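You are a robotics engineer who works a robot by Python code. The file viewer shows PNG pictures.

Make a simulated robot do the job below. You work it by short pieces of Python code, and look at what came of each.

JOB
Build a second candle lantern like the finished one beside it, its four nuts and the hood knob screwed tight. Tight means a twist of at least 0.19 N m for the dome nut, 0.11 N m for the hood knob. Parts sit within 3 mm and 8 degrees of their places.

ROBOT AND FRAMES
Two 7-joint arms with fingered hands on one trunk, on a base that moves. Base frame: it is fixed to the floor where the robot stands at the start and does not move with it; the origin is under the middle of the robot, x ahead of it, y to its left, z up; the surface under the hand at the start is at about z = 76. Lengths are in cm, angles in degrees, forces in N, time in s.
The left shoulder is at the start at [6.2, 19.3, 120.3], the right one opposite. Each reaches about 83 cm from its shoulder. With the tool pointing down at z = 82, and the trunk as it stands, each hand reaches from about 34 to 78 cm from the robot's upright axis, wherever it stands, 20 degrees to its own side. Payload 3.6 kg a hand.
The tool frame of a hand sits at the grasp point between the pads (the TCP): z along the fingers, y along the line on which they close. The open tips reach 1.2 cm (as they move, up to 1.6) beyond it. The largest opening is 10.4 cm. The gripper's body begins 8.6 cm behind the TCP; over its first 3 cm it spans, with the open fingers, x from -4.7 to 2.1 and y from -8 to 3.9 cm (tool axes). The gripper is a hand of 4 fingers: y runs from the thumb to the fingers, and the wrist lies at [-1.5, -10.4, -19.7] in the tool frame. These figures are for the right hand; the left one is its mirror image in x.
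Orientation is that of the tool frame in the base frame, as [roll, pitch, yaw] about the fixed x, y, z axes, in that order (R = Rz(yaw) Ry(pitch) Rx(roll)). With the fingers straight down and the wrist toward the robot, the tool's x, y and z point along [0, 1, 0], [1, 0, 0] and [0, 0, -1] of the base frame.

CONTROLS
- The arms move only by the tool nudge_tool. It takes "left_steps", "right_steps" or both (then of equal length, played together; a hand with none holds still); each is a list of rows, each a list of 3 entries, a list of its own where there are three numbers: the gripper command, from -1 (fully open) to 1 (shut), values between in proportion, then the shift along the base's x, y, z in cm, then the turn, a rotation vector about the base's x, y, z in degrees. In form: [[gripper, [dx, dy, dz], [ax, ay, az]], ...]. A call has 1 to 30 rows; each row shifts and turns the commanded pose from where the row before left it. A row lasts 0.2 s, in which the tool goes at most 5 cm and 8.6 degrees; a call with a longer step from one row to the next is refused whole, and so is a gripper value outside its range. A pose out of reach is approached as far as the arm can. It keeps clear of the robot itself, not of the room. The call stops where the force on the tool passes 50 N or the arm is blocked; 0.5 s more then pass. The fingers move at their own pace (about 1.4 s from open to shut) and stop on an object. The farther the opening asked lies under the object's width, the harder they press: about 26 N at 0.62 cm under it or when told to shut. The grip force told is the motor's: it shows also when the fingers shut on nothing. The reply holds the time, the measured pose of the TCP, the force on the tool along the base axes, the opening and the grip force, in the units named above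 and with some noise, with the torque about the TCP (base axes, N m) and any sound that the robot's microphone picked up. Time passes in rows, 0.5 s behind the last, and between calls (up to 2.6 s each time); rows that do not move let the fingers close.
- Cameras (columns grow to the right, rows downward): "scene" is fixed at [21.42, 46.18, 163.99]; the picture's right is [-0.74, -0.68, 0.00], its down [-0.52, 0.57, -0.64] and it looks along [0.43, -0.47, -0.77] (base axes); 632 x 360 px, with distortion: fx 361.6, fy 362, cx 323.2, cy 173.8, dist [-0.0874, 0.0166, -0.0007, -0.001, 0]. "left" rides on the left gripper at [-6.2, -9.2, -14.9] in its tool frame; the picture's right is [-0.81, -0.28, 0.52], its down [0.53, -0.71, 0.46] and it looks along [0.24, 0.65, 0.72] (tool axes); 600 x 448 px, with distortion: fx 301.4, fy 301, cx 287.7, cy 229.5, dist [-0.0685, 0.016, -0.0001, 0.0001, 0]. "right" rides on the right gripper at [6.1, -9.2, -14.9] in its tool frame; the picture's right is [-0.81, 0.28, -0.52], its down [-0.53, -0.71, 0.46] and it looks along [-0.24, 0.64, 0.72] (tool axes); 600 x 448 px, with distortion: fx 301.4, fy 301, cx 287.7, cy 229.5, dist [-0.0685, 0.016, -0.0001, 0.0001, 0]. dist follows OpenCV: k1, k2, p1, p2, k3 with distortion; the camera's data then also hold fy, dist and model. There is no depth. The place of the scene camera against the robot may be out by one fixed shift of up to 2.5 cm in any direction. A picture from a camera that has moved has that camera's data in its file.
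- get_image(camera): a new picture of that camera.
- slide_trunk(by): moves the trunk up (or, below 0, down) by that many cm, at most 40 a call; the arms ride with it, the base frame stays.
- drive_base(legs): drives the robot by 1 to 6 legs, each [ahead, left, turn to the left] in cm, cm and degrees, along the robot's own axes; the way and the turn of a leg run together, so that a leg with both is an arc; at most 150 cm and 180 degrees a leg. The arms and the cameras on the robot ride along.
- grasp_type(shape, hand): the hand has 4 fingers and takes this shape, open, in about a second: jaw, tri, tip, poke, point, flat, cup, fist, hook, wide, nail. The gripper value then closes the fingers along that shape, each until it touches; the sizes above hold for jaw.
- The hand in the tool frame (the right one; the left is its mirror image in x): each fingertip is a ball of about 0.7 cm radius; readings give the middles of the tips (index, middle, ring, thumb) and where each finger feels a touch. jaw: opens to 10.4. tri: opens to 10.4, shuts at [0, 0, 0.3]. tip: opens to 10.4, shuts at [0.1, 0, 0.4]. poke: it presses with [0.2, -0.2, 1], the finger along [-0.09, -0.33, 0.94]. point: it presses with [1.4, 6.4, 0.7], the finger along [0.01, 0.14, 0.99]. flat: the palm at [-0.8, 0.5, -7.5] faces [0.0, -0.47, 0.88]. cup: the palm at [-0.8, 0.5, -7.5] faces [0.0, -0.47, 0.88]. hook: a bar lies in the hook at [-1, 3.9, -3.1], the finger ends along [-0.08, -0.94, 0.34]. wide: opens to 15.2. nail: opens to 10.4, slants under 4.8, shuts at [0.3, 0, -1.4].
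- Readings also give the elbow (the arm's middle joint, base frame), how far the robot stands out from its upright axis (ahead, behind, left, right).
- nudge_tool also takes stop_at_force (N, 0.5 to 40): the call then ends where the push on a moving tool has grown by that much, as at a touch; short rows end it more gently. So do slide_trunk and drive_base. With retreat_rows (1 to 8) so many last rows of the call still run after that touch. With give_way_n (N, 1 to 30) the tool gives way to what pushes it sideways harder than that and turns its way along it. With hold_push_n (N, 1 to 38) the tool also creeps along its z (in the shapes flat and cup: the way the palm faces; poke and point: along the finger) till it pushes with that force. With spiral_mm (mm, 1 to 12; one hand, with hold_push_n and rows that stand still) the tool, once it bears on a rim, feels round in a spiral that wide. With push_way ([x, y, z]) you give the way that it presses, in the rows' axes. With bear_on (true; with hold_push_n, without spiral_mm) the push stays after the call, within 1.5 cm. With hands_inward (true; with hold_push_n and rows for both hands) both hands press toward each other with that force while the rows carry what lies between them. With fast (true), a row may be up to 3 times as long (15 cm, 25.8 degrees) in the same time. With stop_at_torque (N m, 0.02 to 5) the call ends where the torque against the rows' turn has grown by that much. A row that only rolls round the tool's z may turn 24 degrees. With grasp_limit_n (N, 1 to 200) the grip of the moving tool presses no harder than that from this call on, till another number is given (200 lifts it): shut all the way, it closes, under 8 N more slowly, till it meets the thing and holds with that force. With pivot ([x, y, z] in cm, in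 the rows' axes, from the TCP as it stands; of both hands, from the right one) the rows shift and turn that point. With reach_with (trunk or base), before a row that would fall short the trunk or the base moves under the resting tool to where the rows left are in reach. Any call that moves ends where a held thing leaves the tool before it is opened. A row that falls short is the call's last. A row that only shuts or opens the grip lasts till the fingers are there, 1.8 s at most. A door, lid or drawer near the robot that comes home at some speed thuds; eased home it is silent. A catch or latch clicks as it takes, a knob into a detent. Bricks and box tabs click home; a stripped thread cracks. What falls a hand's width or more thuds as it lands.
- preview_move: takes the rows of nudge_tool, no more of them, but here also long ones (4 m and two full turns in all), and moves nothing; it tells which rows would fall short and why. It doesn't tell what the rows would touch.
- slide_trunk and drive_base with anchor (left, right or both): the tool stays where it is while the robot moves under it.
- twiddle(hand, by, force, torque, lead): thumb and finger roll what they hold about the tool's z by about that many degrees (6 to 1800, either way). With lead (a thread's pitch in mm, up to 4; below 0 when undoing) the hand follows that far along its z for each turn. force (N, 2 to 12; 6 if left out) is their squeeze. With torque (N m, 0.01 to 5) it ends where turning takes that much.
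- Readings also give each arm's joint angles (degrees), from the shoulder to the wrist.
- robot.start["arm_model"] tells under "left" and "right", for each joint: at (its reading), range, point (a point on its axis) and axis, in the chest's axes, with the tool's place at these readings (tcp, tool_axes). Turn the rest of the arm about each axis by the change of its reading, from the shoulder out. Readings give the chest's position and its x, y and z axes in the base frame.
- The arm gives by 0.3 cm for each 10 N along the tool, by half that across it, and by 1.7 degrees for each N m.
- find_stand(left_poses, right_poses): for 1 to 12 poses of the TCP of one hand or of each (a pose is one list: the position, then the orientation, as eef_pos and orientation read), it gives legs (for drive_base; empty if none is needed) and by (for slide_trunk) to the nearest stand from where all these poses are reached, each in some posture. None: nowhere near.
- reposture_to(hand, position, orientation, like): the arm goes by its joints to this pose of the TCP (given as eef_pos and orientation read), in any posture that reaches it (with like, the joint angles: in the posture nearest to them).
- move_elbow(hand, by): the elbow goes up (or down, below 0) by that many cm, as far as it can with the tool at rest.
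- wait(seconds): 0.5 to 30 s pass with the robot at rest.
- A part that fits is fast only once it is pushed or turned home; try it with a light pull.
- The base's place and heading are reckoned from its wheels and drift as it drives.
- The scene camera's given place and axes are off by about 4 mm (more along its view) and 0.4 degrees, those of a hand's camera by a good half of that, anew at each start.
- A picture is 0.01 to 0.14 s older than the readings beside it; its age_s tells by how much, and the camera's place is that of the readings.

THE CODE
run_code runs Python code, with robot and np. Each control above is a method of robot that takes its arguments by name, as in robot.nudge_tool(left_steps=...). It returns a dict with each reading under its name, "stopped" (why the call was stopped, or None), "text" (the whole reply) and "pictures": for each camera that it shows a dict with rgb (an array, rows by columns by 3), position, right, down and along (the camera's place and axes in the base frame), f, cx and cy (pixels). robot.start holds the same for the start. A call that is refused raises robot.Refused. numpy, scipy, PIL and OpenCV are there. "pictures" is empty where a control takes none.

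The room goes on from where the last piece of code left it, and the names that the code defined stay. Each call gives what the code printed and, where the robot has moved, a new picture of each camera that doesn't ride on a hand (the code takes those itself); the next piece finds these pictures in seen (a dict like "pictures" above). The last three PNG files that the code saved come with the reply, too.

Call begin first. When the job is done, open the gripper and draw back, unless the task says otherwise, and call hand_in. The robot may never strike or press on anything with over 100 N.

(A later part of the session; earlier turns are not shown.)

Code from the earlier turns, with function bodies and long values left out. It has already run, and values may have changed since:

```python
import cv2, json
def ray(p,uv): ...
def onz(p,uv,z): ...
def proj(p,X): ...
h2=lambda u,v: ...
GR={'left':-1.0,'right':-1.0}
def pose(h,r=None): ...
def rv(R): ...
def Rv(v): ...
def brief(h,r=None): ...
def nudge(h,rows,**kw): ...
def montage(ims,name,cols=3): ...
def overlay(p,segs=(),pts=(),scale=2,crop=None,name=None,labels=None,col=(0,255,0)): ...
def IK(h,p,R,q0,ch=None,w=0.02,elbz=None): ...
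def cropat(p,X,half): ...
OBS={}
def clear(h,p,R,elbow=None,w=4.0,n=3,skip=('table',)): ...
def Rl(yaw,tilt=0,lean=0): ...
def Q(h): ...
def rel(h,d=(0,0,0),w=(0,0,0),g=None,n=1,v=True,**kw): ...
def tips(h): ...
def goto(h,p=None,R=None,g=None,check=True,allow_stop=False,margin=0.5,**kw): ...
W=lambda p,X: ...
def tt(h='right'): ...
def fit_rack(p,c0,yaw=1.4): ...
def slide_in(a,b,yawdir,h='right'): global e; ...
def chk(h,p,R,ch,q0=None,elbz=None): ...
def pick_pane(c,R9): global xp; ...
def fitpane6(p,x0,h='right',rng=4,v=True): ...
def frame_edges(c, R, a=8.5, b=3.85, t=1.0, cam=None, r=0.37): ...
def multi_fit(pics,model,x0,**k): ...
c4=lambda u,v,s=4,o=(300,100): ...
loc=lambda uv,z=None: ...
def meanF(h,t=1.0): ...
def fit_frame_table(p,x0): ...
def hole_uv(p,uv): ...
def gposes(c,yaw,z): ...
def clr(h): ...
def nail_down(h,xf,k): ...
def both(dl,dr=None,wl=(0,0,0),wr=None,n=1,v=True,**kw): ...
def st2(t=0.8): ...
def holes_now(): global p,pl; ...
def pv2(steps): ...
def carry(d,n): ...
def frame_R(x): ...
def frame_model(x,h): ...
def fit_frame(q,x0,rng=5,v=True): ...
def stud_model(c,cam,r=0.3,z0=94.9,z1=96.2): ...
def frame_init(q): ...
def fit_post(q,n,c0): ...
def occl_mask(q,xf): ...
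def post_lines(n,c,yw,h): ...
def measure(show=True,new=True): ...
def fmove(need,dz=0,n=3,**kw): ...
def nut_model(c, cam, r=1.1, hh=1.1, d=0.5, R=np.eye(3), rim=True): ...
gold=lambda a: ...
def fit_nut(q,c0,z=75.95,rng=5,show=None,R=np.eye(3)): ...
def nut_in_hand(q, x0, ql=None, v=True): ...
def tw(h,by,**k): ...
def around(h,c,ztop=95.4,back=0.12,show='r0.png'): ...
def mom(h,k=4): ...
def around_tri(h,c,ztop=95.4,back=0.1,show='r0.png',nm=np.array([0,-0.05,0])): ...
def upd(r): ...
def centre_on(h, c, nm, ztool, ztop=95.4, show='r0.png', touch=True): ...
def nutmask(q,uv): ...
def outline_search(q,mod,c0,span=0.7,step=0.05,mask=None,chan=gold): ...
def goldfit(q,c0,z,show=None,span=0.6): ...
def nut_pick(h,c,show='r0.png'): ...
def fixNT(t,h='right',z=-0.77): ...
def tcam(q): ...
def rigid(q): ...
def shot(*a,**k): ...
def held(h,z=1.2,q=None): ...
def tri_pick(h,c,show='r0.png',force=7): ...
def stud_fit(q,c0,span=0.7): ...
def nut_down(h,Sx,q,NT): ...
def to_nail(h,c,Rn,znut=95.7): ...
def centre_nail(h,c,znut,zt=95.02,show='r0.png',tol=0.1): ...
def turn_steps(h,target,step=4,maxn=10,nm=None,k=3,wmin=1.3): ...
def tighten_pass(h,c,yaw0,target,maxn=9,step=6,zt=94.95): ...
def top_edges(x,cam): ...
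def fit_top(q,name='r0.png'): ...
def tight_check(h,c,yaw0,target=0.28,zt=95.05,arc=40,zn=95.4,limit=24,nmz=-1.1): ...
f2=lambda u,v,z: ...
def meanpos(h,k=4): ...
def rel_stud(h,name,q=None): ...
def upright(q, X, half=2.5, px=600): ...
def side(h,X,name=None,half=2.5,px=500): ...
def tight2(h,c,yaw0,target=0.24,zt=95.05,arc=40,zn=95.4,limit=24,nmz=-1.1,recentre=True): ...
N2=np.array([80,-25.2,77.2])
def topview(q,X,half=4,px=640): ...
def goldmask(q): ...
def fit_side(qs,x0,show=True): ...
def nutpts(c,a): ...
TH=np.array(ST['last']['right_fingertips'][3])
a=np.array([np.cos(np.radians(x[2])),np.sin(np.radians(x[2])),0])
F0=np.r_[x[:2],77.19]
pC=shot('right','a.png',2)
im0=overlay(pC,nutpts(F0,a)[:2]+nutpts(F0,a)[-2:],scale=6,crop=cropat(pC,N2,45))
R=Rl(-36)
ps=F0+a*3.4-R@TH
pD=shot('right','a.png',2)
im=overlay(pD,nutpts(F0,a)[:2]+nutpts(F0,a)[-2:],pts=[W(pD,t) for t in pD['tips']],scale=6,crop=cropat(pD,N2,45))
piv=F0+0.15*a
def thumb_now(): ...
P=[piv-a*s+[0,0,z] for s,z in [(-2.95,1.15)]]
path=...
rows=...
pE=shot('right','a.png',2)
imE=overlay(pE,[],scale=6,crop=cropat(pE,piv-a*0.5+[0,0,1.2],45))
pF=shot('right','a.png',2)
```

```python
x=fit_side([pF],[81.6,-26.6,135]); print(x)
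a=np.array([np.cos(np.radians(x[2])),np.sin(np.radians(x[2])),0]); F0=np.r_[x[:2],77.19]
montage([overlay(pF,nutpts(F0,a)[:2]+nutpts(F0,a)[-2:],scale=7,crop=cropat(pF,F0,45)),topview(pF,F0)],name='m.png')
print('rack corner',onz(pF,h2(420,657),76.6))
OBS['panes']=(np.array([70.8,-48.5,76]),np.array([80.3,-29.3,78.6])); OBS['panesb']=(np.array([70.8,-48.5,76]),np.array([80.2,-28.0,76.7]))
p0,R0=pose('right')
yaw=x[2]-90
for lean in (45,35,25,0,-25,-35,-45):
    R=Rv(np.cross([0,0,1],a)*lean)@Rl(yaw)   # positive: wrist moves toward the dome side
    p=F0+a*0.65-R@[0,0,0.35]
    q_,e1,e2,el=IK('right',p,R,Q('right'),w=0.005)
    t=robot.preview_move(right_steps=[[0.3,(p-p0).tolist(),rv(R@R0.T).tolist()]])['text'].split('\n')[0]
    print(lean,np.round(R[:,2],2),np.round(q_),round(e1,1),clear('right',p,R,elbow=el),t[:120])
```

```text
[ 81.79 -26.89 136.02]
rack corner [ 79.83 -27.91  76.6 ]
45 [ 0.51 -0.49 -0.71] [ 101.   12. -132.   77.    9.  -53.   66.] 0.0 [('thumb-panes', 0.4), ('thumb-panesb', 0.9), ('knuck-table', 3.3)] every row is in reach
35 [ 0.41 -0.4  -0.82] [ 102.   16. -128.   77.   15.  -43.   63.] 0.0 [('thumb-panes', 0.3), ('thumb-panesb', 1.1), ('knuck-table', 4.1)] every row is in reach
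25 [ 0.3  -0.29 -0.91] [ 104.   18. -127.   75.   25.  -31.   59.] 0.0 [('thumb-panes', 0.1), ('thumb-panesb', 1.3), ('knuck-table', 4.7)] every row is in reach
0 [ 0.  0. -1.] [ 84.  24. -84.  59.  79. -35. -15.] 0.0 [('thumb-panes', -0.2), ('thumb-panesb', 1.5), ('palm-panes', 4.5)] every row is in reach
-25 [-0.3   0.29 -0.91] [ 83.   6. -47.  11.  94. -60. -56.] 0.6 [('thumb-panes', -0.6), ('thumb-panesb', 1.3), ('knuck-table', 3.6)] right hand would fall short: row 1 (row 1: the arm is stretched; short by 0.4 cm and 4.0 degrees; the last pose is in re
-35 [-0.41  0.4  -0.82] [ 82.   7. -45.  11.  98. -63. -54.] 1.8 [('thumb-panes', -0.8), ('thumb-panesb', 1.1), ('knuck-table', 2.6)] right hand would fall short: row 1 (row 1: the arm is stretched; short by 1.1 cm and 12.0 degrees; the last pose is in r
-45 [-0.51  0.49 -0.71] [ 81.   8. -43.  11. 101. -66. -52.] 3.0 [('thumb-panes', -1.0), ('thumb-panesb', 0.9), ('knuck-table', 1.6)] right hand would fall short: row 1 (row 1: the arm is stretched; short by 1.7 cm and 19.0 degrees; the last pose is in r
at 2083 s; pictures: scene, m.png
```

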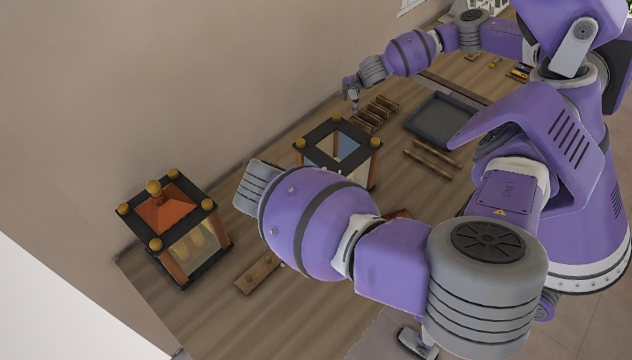

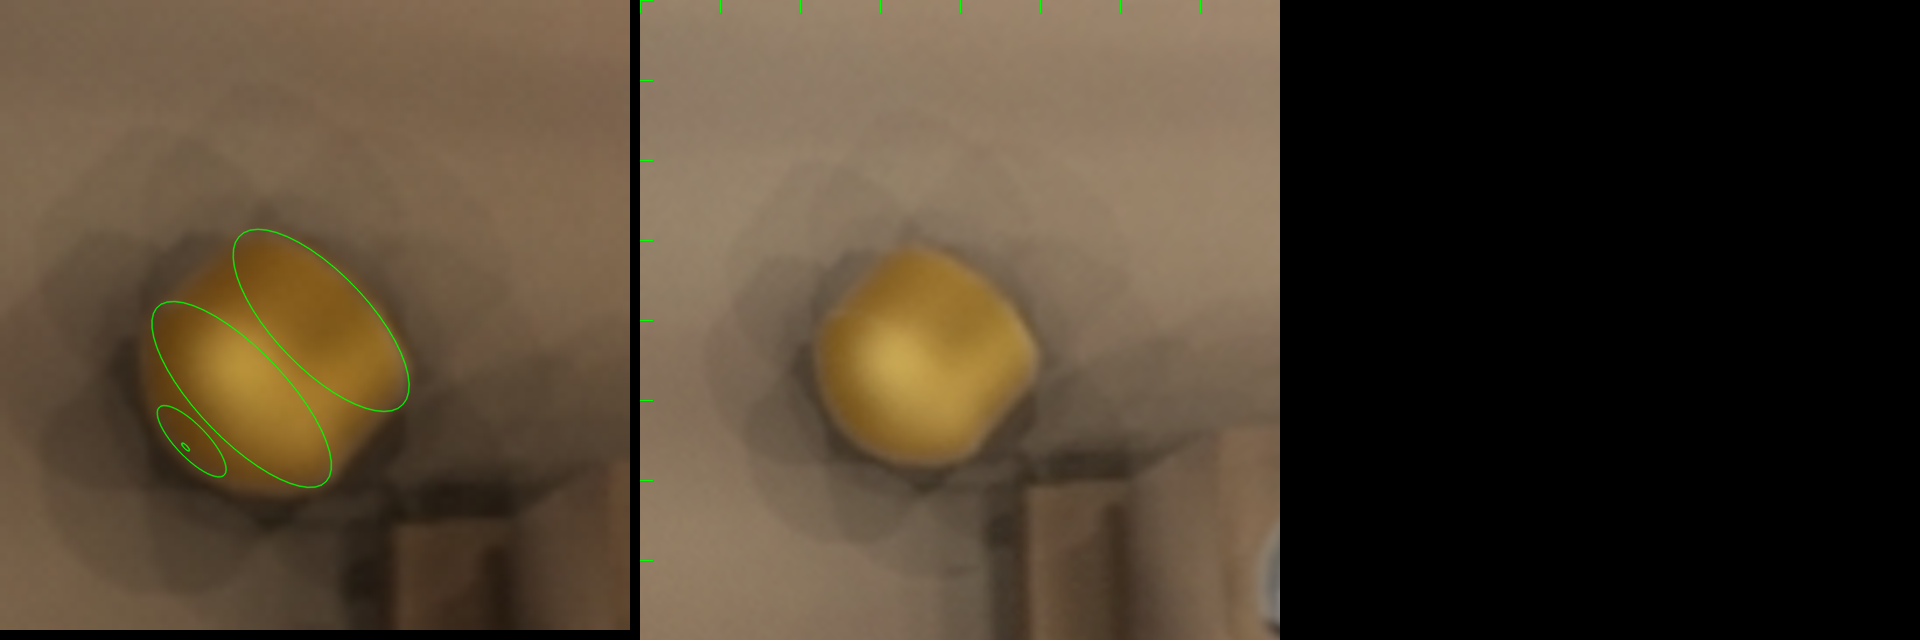

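```python
ims=[]
for th in (0,15,30):
    pv=np.r_[F0[:2],75.95]; Rt=Rv(np.cross(a,[0,0,1])*th)
    c_=pv+Rt@[0,0,1.24]; a_=Rt@a
    P=nutpts(c_,a_)
    ims.append(overlay(pE,P[:2]+P[-2:],pts=[W(pE,pE['tips'][3])],scale=6,crop=cropat(pE,F0+a*0.7,45)))
montage(ims,name='m.png'); print(W(pE,pE['tips'][3]))
```

```text
[ 79.93 -25.32  78.37]
at 2083 s; pictures: m.png
```

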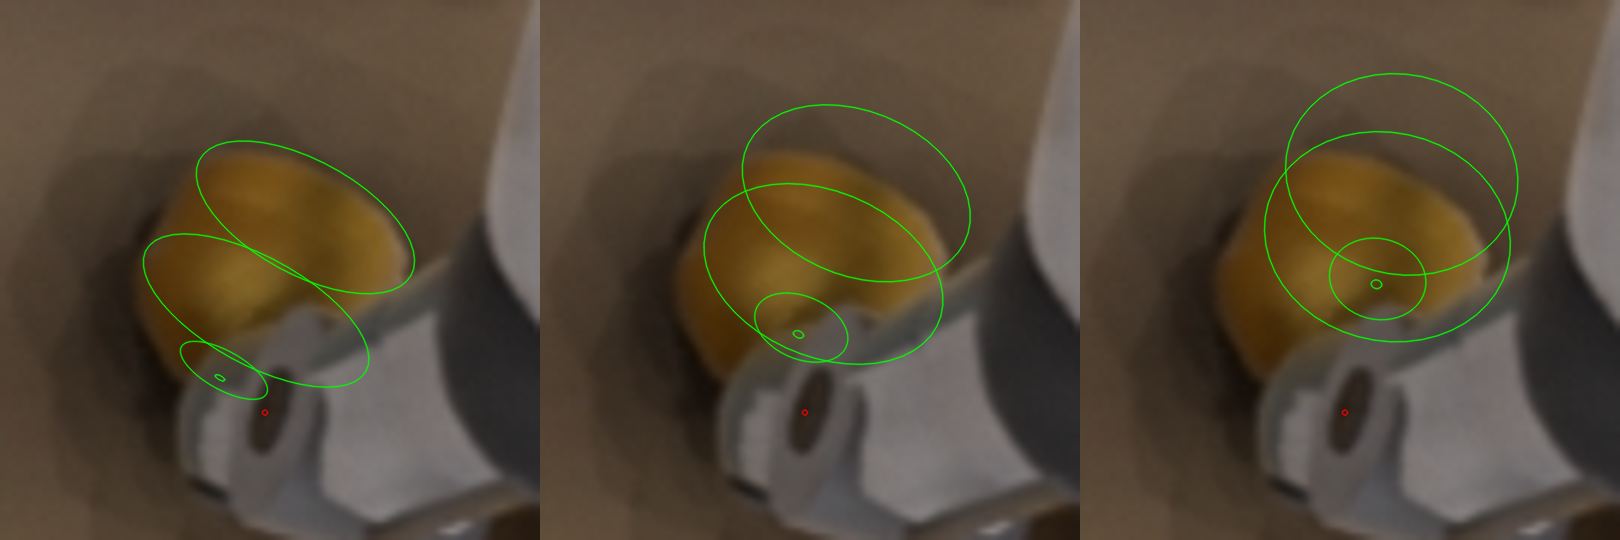

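```python
R=Rl(-36)
tgt=F0+a*0.45; tgt[2]=79.2
ps=tgt-R@TH; print(ps,clear('right',ps,R,w=5.8))
goto('right',ps+[0,0,2.5],R,step=1.2)
pG=shot('right'); imG=overlay(pG,nutpts(F0,a)[:2],pts=[W(pG,TH)],scale=6,crop=cropat(pG,F0+a*0.7,45))
d=ps-pG['tp']; d[2]=-1.9
rel('right',d,n=4,stop_at_force=3.5)
pH=shot('right'); imH=overlay(pH,nutpts(F0,a)[:2],pts=[W(pH,TH)],scale=6,crop=cropat(pH,F0+a*0.7,45))
t=W(pH,TH)-F0; print('thumb along',t@a,'lateral',t@np.cross([0,0,1],a),'z',W(pH,TH)[2])
montage([imG,imH],name='m.png')
```

```text
[ 84.42 -28.78  79.45] [('thumb-panes', 2.9), ('thumb-panesb', 3.8), ('knuck-wall', 4.4)]
right t 2084.4 pos [84.3, -28.56, 81.88] ori [179.9, 0.4, 54.2] F [0.7, -0.4, -0.1] M [0.02, 0.0, -0.02] w 5.84 gf 0.1 stop None
pic 405 right
right t 2086.1 pos [84.45, -28.82, 79.85] ori [180.0, 0.4, 54.2] F [0.0, 0.0, -0.3] M [0.06, 0.0, -0.03] w 5.84 gf 0.1 stop None
pic 406 right
thumb along 0.2917376523785134 lateral 0.011980713761224445 z 79.57763349750144
at 2087 s; pictures: scene, m.png
```

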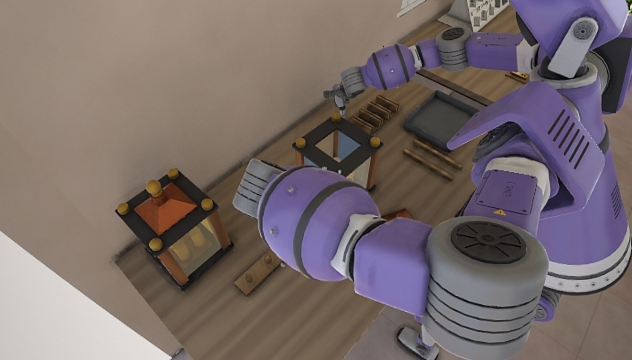

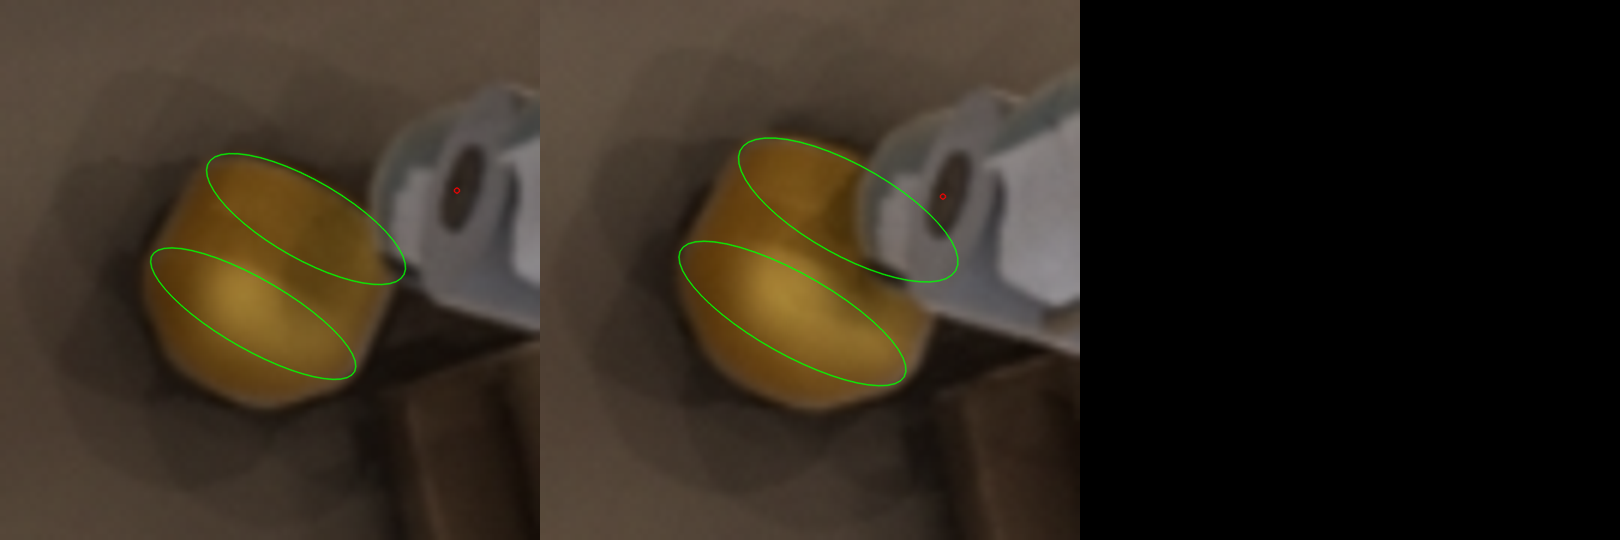

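```python
rel('right',a*0.12+[0,0,-0.75],n=9,stop_at_force=2.8); tips('right')
pH=shot('right'); imH=overlay(pH,nutpts(F0,a)[:2],pts=[W(pH,TH)],scale=6,crop=cropat(pH,F0+a*0.7,45),name='m.png')
t=W(pH,TH)-F0; print('thumb along',t@a,'lateral',t@np.cross([0,0,1],a),'z',W(pH,TH)[2])
```

```text
right t 2088.5 pos [84.36, -28.77, 79.52] ori [180.0, 0.4, 54.2] F [0.5, 0.2, 1.6] M [-0.03, 0.0, 0.0] w 5.75 gf 0.0 stop stopped in row 7 (right hand): the force on the tool changed by as much as was asked; the commanded pose now lies on the row's line, as far along as the tool got
  tips [[0.06, 3.53, 0.48], [-0.92, -0.44, -4.84], [-2.45, -0.66, -5.52], [0.05, -3.69, 0.25]] touch [None, None, None, [0.48, -4.15, 1.16]] sound []
pic 407 right
thumb along 0.4457625402101304 lateral 0.08031863632466196 z 79.29997060873164
at 2089 s; pictures: scene, m.png
```

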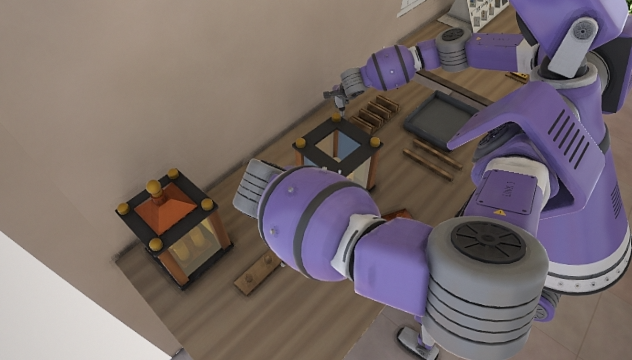

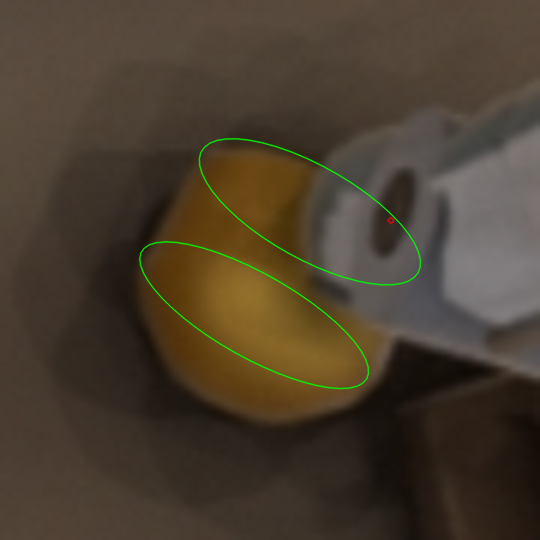

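```python
ims=[]
for k in range(3):
    rel('right',-a*0.5,n=4,hold_push_n=2); tips('right')
    pH=shot('right'); ims.append(overlay(pH,nutpts(F0,a)[:2],pts=[W(pH,TH)],scale=6,crop=cropat(pH,F0,45)))
    t=W(pH,TH)-F0; print('thumb along',t@a,'lateral',t@np.cross([0,0,1],a),'z',W(pH,TH)[2])
    if W(pH,TH)[2]<78.9: break
montage(ims,name='m.png')
```

```text
right t 2090.2 pos [84.77, -29.11, 79.56] ori [-179.9, 0.2, 54.2] F [-1.0, 0.6, 2.7] M [0.07, 0.1, -0.03] w 5.75 gf 0.0 stop None
  tips [[0.06, 3.53, 0.48], [-0.92, -0.44, -4.84], [-2.45, -0.66, -5.52], [0.05, -3.69, 0.25]] touch [None, None, None, [0.35, -4.16, 1.14]] sound []
pic 408 right
thumb along -0.09077635685748822 lateral -0.057121258380201365 z 79.24416572187361
right t 2092.0 pos [85.06, -29.54, 79.39] ori [-179.9, 0.4, 54.1] F [-1.0, 0.4, -0.6] M [0.02, 0.0, 0.0] w 5.65 gf 0.1 stop None
  tips [[0.06, 3.53, 0.48], [-0.92, -0.44, -4.84], [-2.45, -0.66, -5.52], [-0.04, -3.61, 0.2]] touch None sound []
pic 409 right
thumb along -0.6476467201573668 lateral 0.058920951366879366 z 79.13895597838749
right t 2093.7 pos [85.42, -29.8, 79.15] ori [180.0, 0.4, 54.1] F [-0.7, -0.5, 0.2] M [-0.01, -0.01, -0.01] w 5.75 gf 0.1 stop None
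  tips [[0.06, 3.53, 0.48], [-0.92, -0.44, -4.84], [-2.45, -0.66, -5.52], [0.07, -3.75, 0.26]] touch None sound []
pic 410 right
thumb along -1.0696748960339952 lateral 0.020801246719379496 z 78.90916932045933
at 2094 s; pictures: scene, m.png
```

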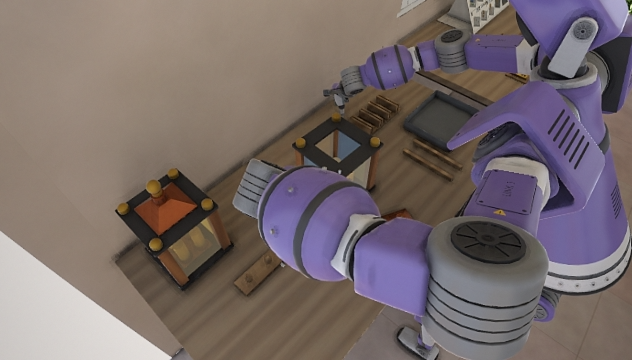

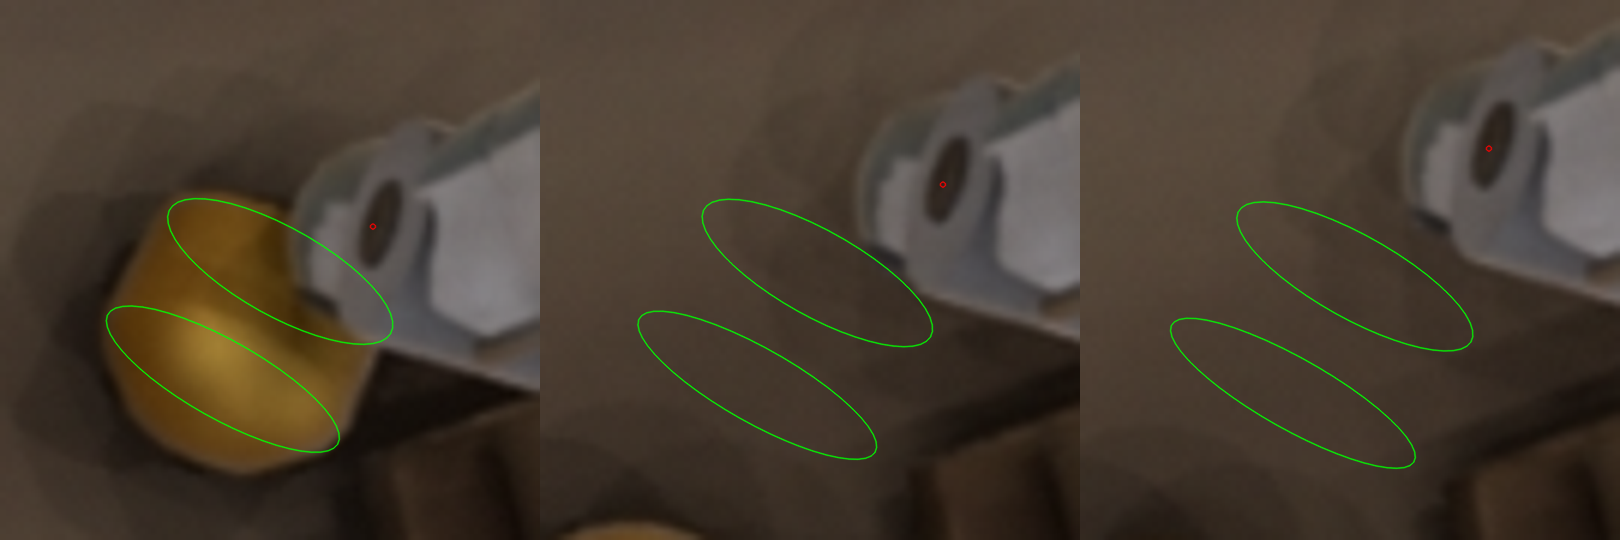

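```python
rel('right',(0,0,3),n=2,stop_at_force=5)
goto('right',(79,-30,86),Rl(-20),step=2)
pF=shot('right','a.png',2)
```

```text
right t 2095.8 pos [85.62, -29.75, 82.12] ori [179.9, 0.3, 54.2] F [-0.5, -0.7, 1.1] M [0.01, 0.02, 0.0] w 5.75 gf 0.1 stop None
right t 2097.6 pos [78.83, -29.93, 85.87] ori [-179.8, 0.1, 69.8] F [-0.2, 1.1, -0.1] M [0.01, -0.01, -0.02] w 5.75 gf 0.2 stop None
pic 411 right
at 2098 s; pictures: scene, a.png
```

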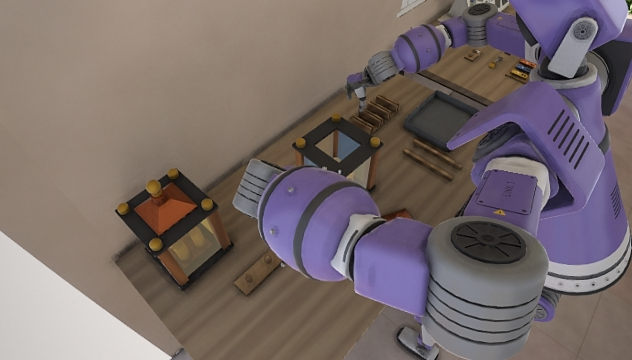

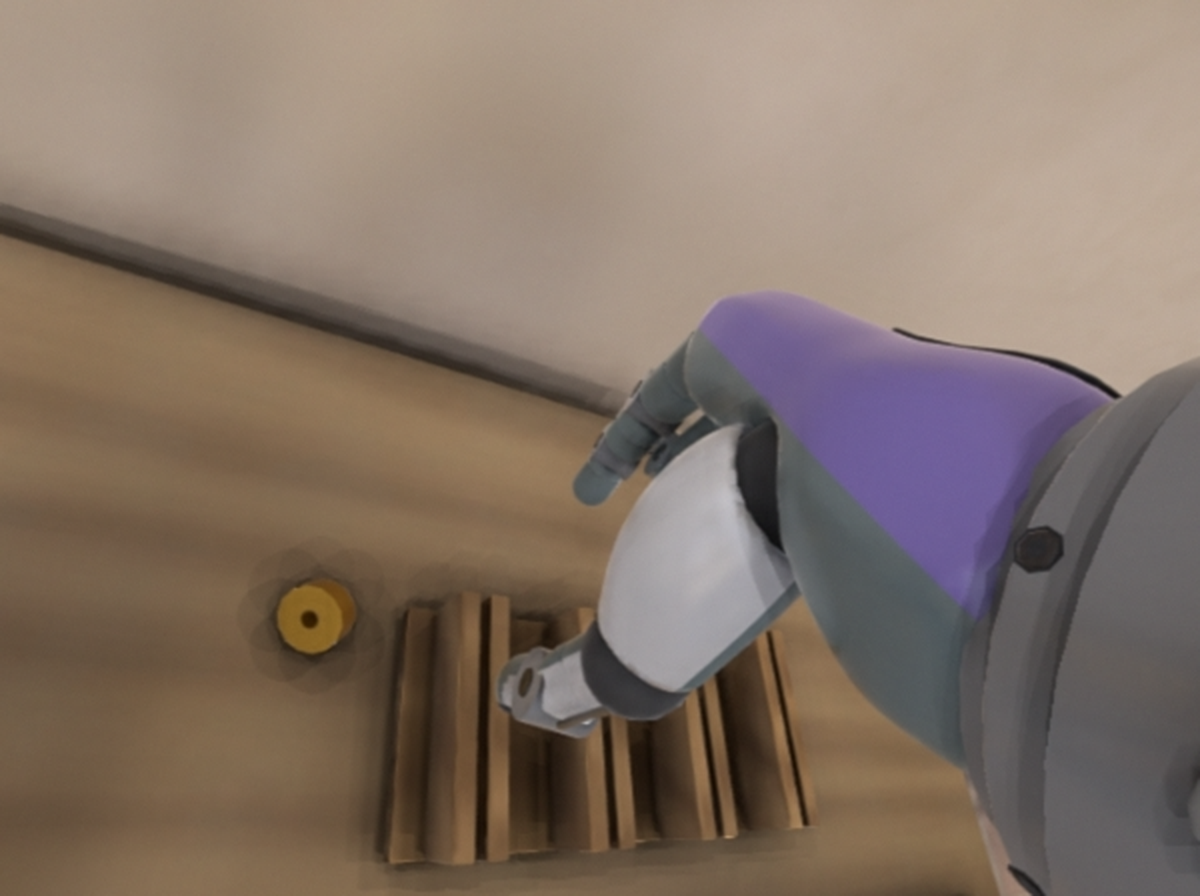

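```python
robot.wait(seconds=3)
pF2=shot('right')
goto('right',(75,-30.5,85),Rl(25),step=2,astep=6)
pG=shot('right','a.png',2)
c0=onz(pF,h2(316,615),77.2); print(c0)
montage([overlay(q,[],scale=7,crop=cropat(q,c0,35)) for q in (pF,pF2,pG)],name='m.png')
```

```text
pic 412 right
right t 2104.0 pos [75.06, -30.53, 85.11] ori [179.7, 0.0, 114.8] F [-0.1, -0.1, 0.0] M [-0.01, 0.02, 0.01] w 5.75 gf 0.0 stop None
pic 413 right
[ 78.91 -24.22  77.2 ]
at 2105 s; pictures: scene, a.png, m.png
```

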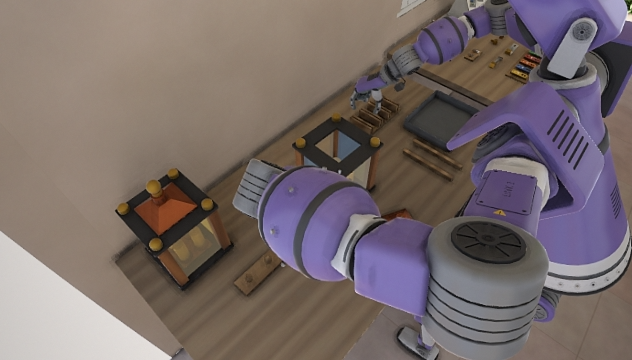

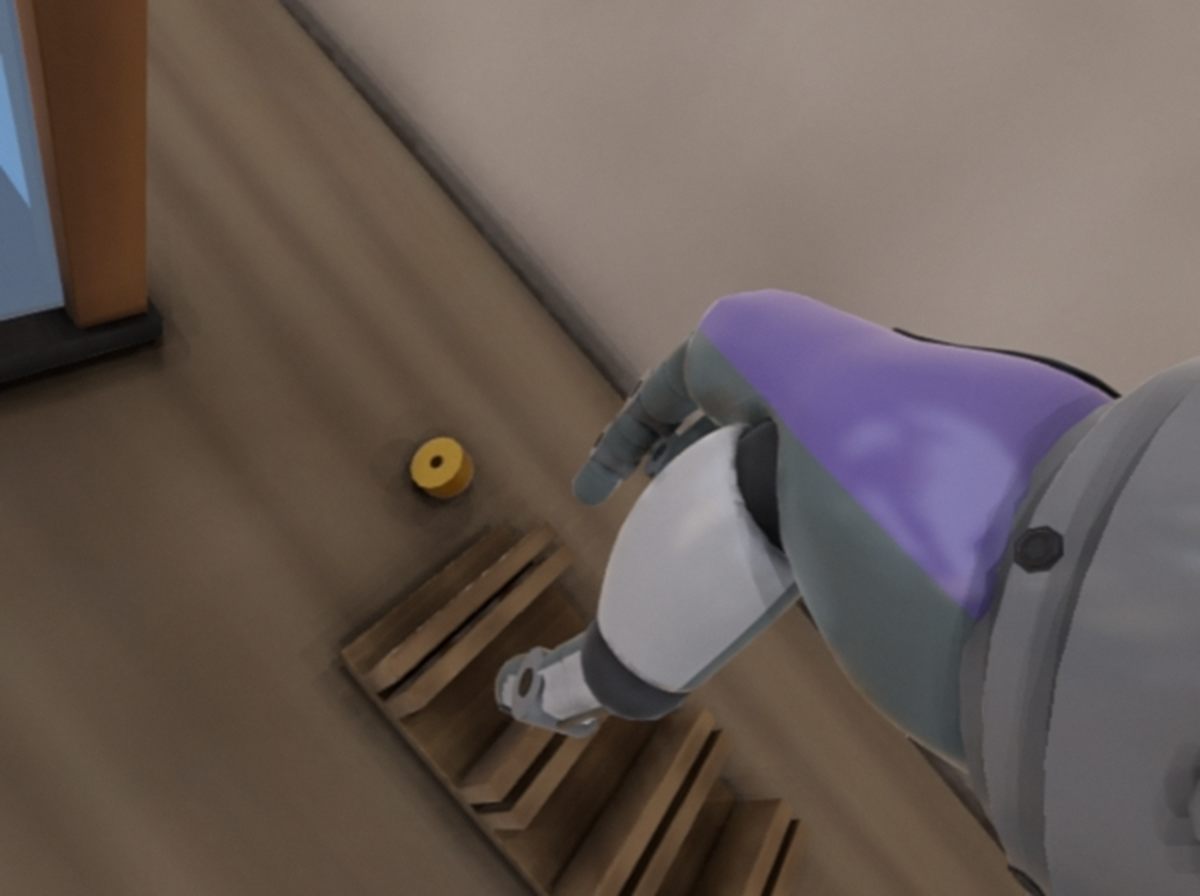

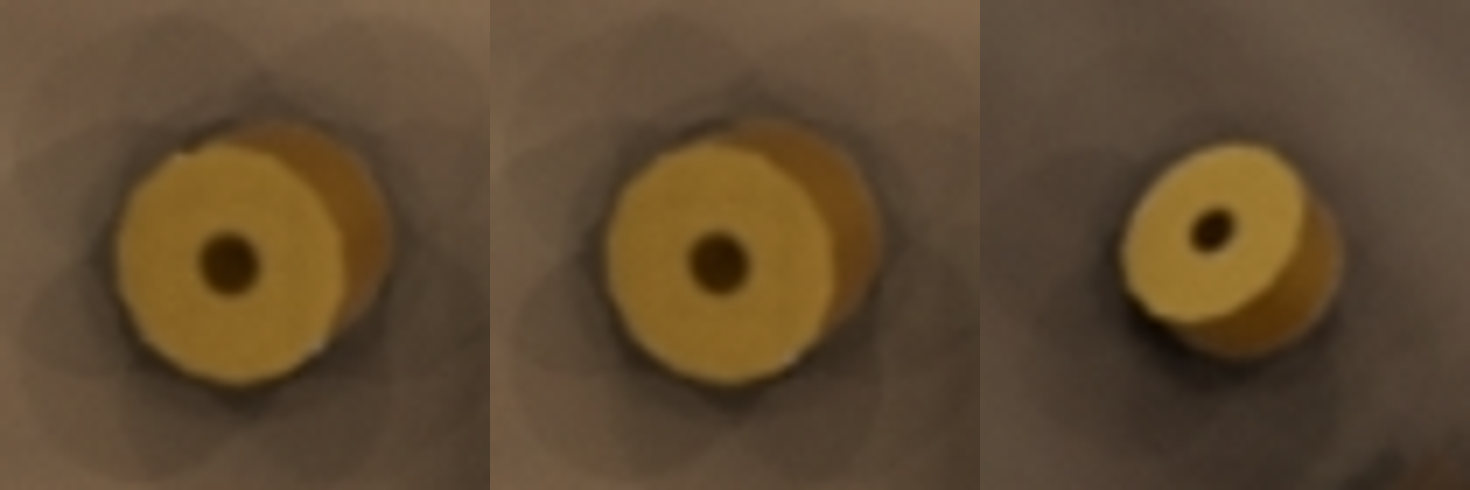

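```python
from scipy.optimize import minimize, least_squares
def facepts(q,c,thr=None):
    uv=proj(q,[c])[0]; u0,v0=int(uv[0])-35,int(uv[1])-35
    A=cv2.resize(q['rgb'][v0:v0+70,u0:u0+70].astype(np.float32),None,fx=6,fy=6,interpolation=cv2.INTER_CUBIC)
    g=A[...,1]-A[...,2]*1.0
    thr=thr or (np.percentile(g,95)*0.8)
    M=(g>thr).astype(np.uint8); cs,_=cv2.findContours(M,cv2.RETR_EXTERNAL,cv2.CHAIN_APPROX_NONE); cc=max(cs,key=cv2.contourArea)[:,0,:]
    return (cc[::8]+0.5)/6-0.5+[u0,v0]
def axv(az,el): return np.array([np.cos(np.radians(el))*np.cos(np.radians(az)),np.cos(np.radians(el))*np.sin(np.radians(az)),np.sin(np.radians(el))])
def fit_face(qs,c,az,el):
    PP=[facepts(q,c) for q in qs]
    RR=[[ray(q,p) for p in P] for q,P in zip(qs,PP)]
    def res(x):
        n=axv(x[3],x[4]); out=[]
        for rs in RR:
            for o,d in rs:
                X=o+d*((x[:3]-o)@n)/(d@n); out.append(np.linalg.norm(X-x[:3])-x[5])
        return np.array(out)
    r=least_squares(res,np.r_[c,az,el,1.22],loss='soft_l1',f_scale=0.05); print(np.round(r.x,2),'rms',np.sqrt(np.mean(r.fun**2))); return r.x
xf=fit_face([pF2,pG],c0+[-.3,.3,0.3],135,50)
n=axv(xf[3],xf[4]); P=nutpts(xf[:3],-n)
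montage([overlay(q,P[:2]+P[-2:],scale=7,crop=cropat(q,c0,35)) for q in (pF2,pG)],name='m.png')
print('lowest',np.vstack(P)[:,2].min())
```

```text
[ 78.66 -24.02  77.61 137.2   45.36   1.18] rms 0.02275784309517041
lowest 75.86675290709488
at 2105 s; pictures: m.png
```

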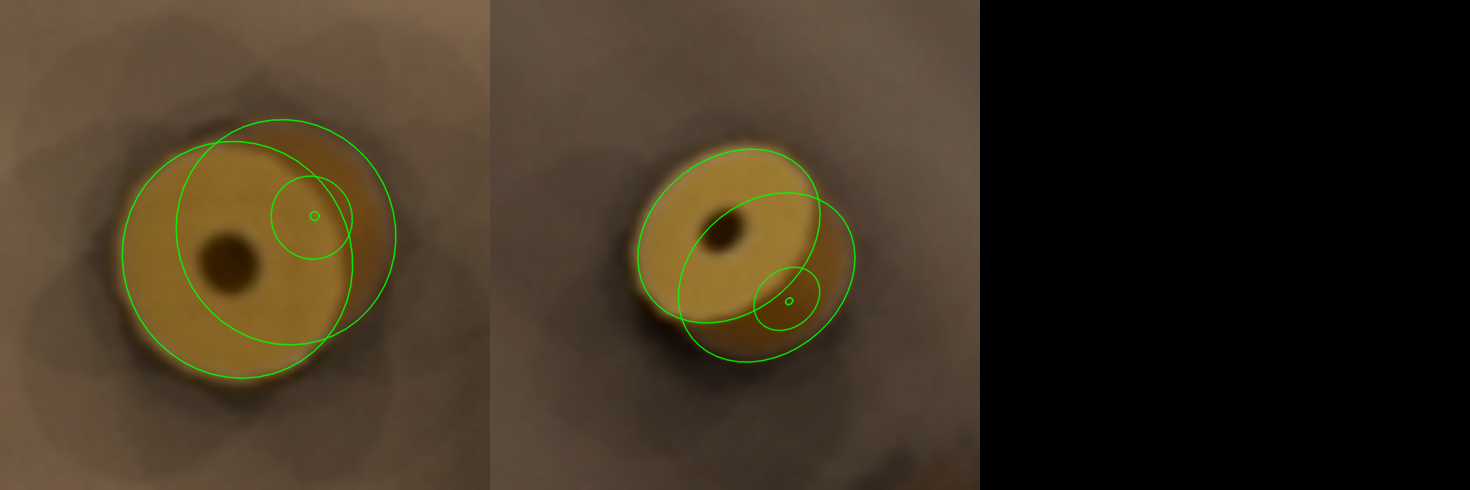

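```python
def Rp(yaw,lean):  # pinch axis at azimuth yaw; positive lean moves the wrist toward azimuth yaw+90
    b=np.array([-np.sin(np.radians(yaw)),np.cos(np.radians(yaw)),0]); return Rv(np.cross([0,0,1],b)*lean)@Rl(yaw)
OBS['hood']=(np.array([36,-13,76]),np.array([49.5,1,83]))
print(robot.start['arm_model']['right']['joints'] if 'joints' in robot.start['arm_model']['right'] else robot.start['arm_model']['right'].keys())
p0,R0=pose('right')
for L in [(78.96,-24.3),(72,-22),(66,-23),(60,-23)]:
  for yaw in (20,47,65):
    out=[]
    for lean in (-45,-30,-15,0,25,45):
        R=Rp(yaw,lean); p=np.r_[L,77.2]-R@[0,0,0.35]
        t=robot.preview_move(right_steps=[[0.3,(p-p0).tolist(),rv(R@R0.T).tolist()]])['text'].split('\n')[0]
        q_,e1,e2,el=IK('right',p,R,Q('right'),w=0.005)
        c_=clear('right',p,R,elbow=el,w=3.6,n=1)[0]
        out.append('%d:%s/%.1f'%(lean,'ok' if 'every row' in t else 'NO',c_[1]))
    print(L,yaw,out)
```

```text
dict_keys(['at', 'range', 'point', 'axis', 'slides', 'tcp', 'tool_axes'])
(78.96, -24.3) 20 ['-45:ok/0.7', '-30:ok/1.6', '-15:ok/2.2', '0:ok/2.6', '25:ok/0.1', '45:ok/-2.7']
(78.96, -24.3) 47 ['-45:NO/0.3', '-30:NO/0.8', '-15:ok/1.2', '0:ok/1.7', '25:ok/2.1', '45:ok/2.1']
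(78.96, -24.3) 65 ['-45:NO/0.2', '-30:NO/0.6', '-15:ok/0.9', '0:ok/1.2', '25:ok/1.5', '45:ok/1.4']
(72, -22) 20 ['-45:ok/0.7', '-30:ok/2.2', '-15:ok/3.8', '0:ok/3.3', '25:ok/-1.4', '45:ok/-4.7']
(72, -22) 47 ['-45:ok/1.6', '-30:ok/2.6', '-15:ok/3.1', '0:ok/3.5', '25:ok/2.5', '45:ok/1.3']
(72, -22) 65 ['-45:NO/1.6', '-30:ok/2.5', '-15:ok/2.8', '0:ok/3.0', '25:ok/2.8', '45:ok/2.1']
(66, -23) 20 ['-45:ok/-0.0', '-30:ok/1.4', '-15:ok/3.1', '0:ok/4.8', '25:ok/2.0', '45:ok/-0.9']
(66, -23) 47 ['-45:ok/1.1', '-30:ok/3.1', '-15:ok/4.5', '0:ok/5.2', '25:ok/3.5', '45:ok/2.3']
(66, -23) 65 ['-45:ok/1.6', '-30:ok/3.2', '-15:ok/4.5', '0:ok/4.8', '25:ok/3.8', '45:ok/3.1']
(60, -23) 20 ['-45:ok/1.6', '-30:ok/3.2', '-15:ok/4.5', '0:ok/5.4', '25:ok/3.7', '45:ok/-1.4']
(60, -23) 47 ['-45:ok/1.6', '-30:ok/3.2', '-15:ok/3.9', '0:ok/4.3', '25:ok/3.5', '45:ok/2.3']
(60, -23) 65 ['-45:ok/1.6', '-30:ok/3.2', '-15:ok/3.7', '0:ok/3.8', '25:ok/3.8', '45:ok/3.1']
at 2105 s; pictures: scene
```

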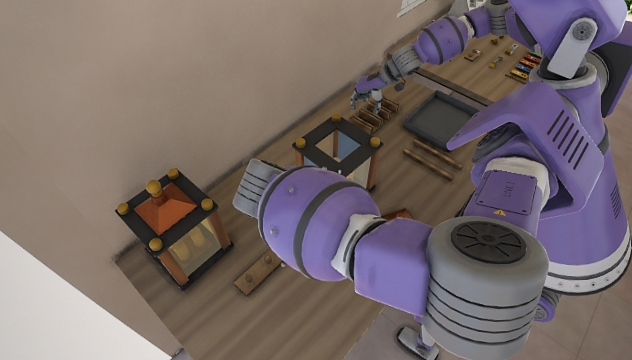

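```python
rel('right',g=0.3,n=1); tips('right')
M=xf[:3]-0.58*n; R=Rp(47,-8); PM=np.array([0.03,-0.03,0.33])
goto('right',M-R@PM+[0,0,4],R,step=2,astep=6)
goto('right',M-R@PM+[0,0,2.3],R,step=0.8,stop_at_force=3.5)
q=shot('right','a.png',2); P=nutpts(xf[:3],-n)
overlay(q,P[:2],pts=[W(q,t) for t in q['tips']],scale=7,crop=cropat(q,M+[0,0,1],50),name='m.png')
print('nut in tool',q['tR'].T@(M-q['tp']))
```

```text
right t 2105.8 pos [75.06, -30.52, 85.11] ori [179.7, 0.0, 114.8] F [0.6, 0.9, 0.5] M [0.01, 0.0, 0.0] w 3.51 gf 0.1 stop None
  tips [[0.02, 2.48, 0.41], [-0.78, -0.41, -4.82], [-2.45, -0.66, -5.52], [-0.05, -2.67, 0.33]] touch None sound []
right t 2107.6 pos [79.13, -24.43, 81.48] ori [-179.5, -8.3, 137.0] F [0.0, 0.9, -0.4] M [-0.03, -0.02, 0.0] w 3.54 gf 0.1 stop None
right t 2109.1 pos [78.98, -24.39, 79.93] ori [180.0, -8.3, 137.2] F [0.3, -0.4, -0.5] M [0.03, 0.02, 0.02] w 3.54 gf 0.1 stop None
pic 414 right
nut in tool [-0.31  0.04  2.68]
at 2110 s; pictures: scene, a.png, m.png
```

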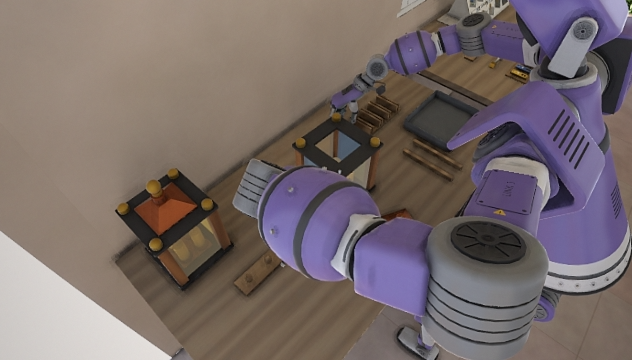

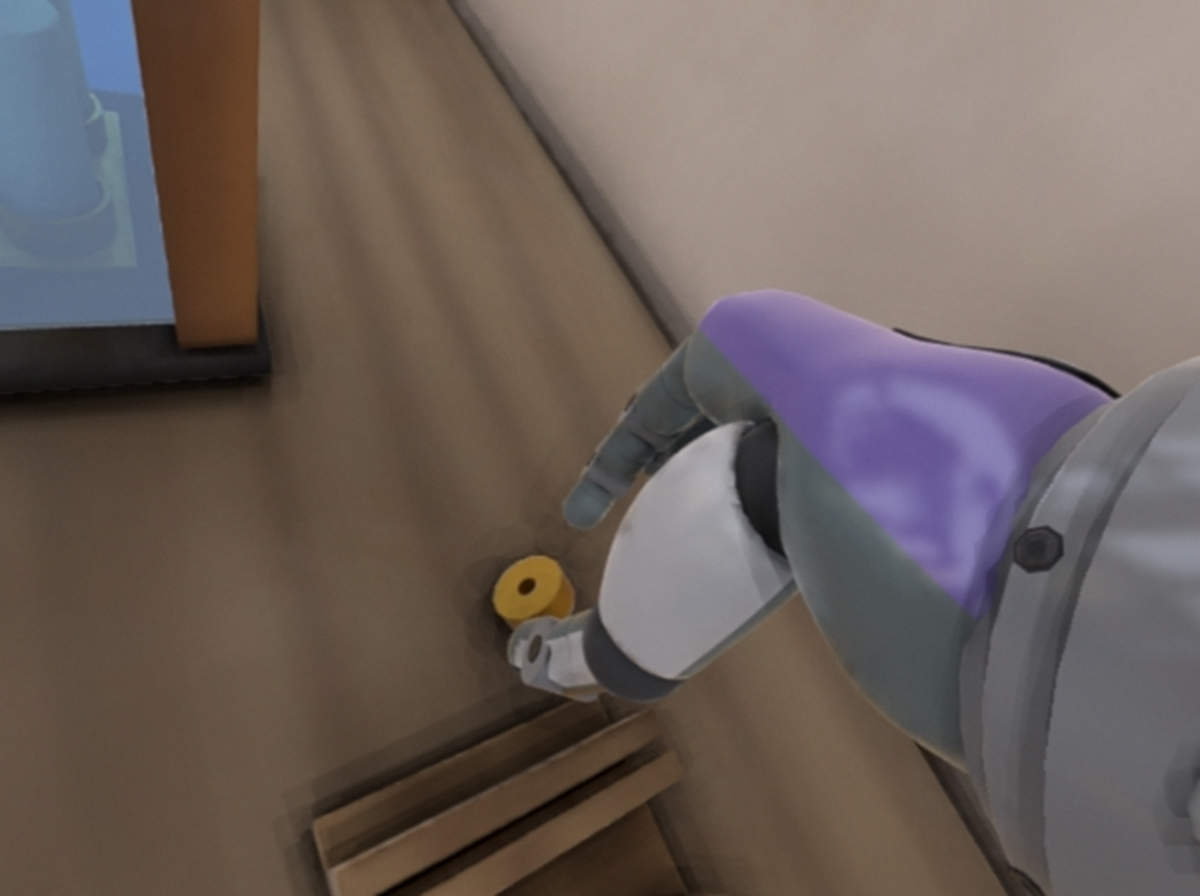

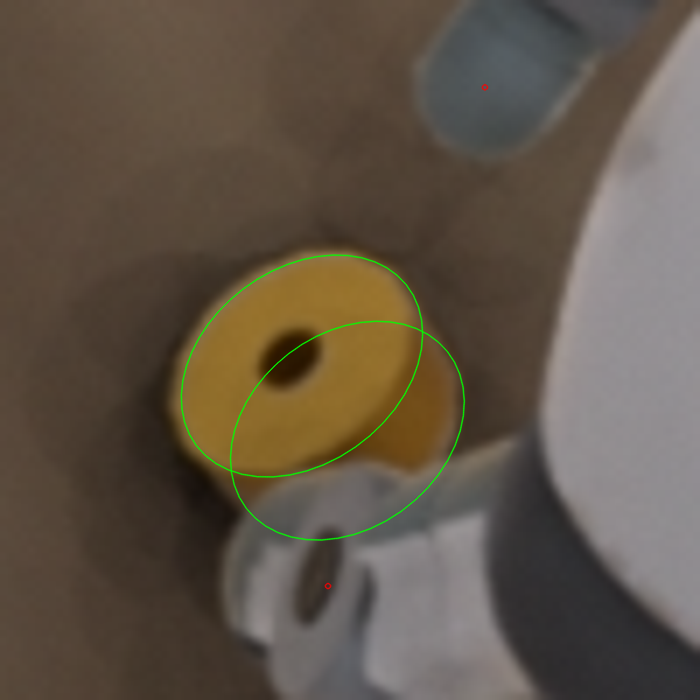

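```python
def holepos(q,c):
    uv=proj(q,[c])[0]; u0,v0=int(uv[0])-10,int(uv[1])-10
    A=q['rgb'][v0:v0+21,u0:u0+21].astype(float); g=A[...,1]
    yy,xx=np.mgrid[0:21,0:21]; m=np.hypot(xx-(uv[0]-u0),yy-(uv[1]-v0))<8.5
    lo=g[m].min(); hi=np.percentile(g[m],85); w=np.clip((lo+hi)/2-g,0,None)*m
    return onz(q,(u0+(w*xx).sum()/w.sum(),v0+(w*yy).sum()/w.sum()),c[2])
Hc=holepos(q,xf[:3]); print(Hc); M=Hc-0.6*n
d=M-W(q,PM); d[2]+=0.7
rel('right',d,n=5,stop_at_force=3.5)
q=shot('right'); Hc=holepos(q,Hc); M=Hc-0.6*n; print(Hc,'nut in tool',q['tR'].T@(M-q['tp']))
rel('right',M-W(q,PM),n=4,stop_at_force=3.5)
q=shot('right'); Hc=holepos(q,Hc); M=Hc-0.6*n; print(Hc,'nut in tool',q['tR'].T@(M-q['tp']))
overlay(q,nutpts(Hc,-n)[:2],pts=[W(q,t) for t in q['tips']],scale=7,crop=cropat(q,M,50),name='m.png'); tips('right')
```

```text
[ 78.57 -23.97  77.61]
right t 2111.0 pos [78.71, -24.18, 78.15] ori [179.8, -7.9, 137.2] F [-0.3, -0.1, 0.1] M [0.0, 0.0, -0.04] w 3.54 gf 0.0 stop None
pic 415 right
[ 78.57 -23.88  77.61] nut in tool [-0.23  0.08  1.01]
right t 2112.7 pos [79.08, -24.3, 77.34] ori [179.7, -8.0, 137.1] F [-0.1, -0.3, -0.1] M [0.04, 0.02, 0.02] w 3.54 gf 0.1 stop None
pic 416 right
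[ 78.58 -24.02  77.61] nut in tool [ 0.16 -0.13  0.23]
  tips [[0.06, 2.49, 0.36], [-0.78, -0.41, -4.82], [-2.45, -0.66, -5.52], [-0.05, -2.67, 0.33]] touch None sound []
at 2113 s; pictures: scene, m.png
```

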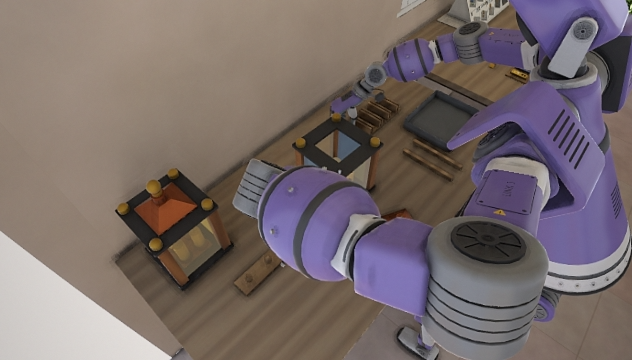

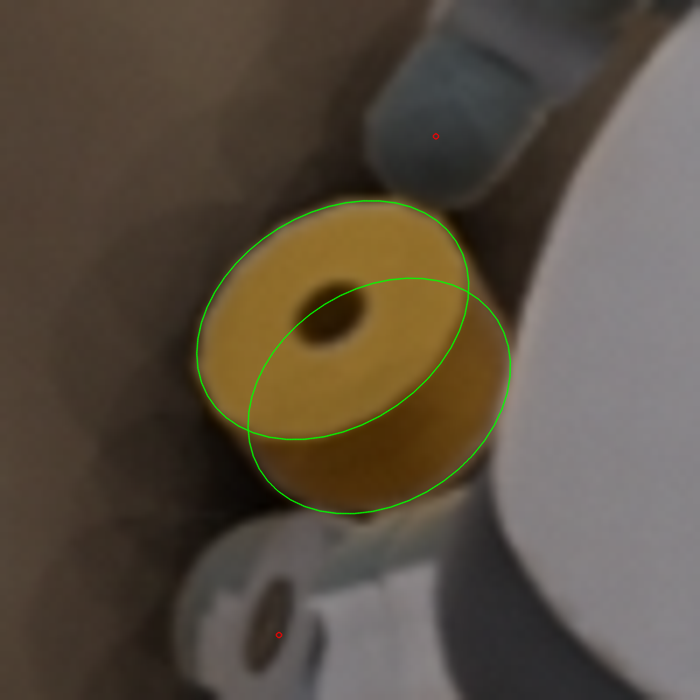

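```python
rel('right',(M-W(q,PM))*0.8,n=2,v=False)
q=shot('right'); Hc=holepos(q,Hc); M=Hc-0.6*n; print(Hc,'nut in tool',q['tR'].T@(M-q['tp']))
rel('right',g=1,n=6,grasp_limit_n=6); tips('right')
q1=shot('right')
rel('right',(0,0,0.8),n=3); tips('right')
q2=shot('right')
montage([overlay(z_,[],pts=[W(z_,t) for t in z_['tips']],scale=6,crop=cropat(z_,W(z_,PM),45)) for z_ in (q,q1,q2)],name='m.png')
```

```text
pic 417 right
[ 78.62 -24.02  77.61] nut in tool [ 0.03 -0.01  0.37]
right t 2116.8 pos [78.9, -24.32, 77.46] ori [179.6, -7.9, 137.2] F [0.1, -0.1, -0.4] M [-0.01, 0.03, 0.02] w 1.95 gf 6.2 stop None
  tips [[0.13, 1.48, 0.39], [-0.83, -0.23, -5.83], [-2.66, -0.46, -6.51], [-0.02, -1.78, 0.32]] touch [[0.15, 1.1, 0.3], None, None, [0.1, -1.18, 0.3]] sound []
pic 418 right
right t 2118.4 pos [78.9, -24.36, 78.32] ori [179.7, -7.9, 137.1] F [-0.5, 0.2, -0.4] M [-0.01, 0.01, 0.01] w 1.95 gf 5.9 stop None
  tips [[0.13, 1.48, 0.39], [-0.83, -0.23, -5.83], [-2.48, -0.41, -6.61], [-0.02, -1.78, 0.32]] touch [[0.07, 1.12, 0.37], None, None, [0.11, -1.25, 0.27]] sound []
pic 419 right
at 2119 s; pictures: scene, m.png
```

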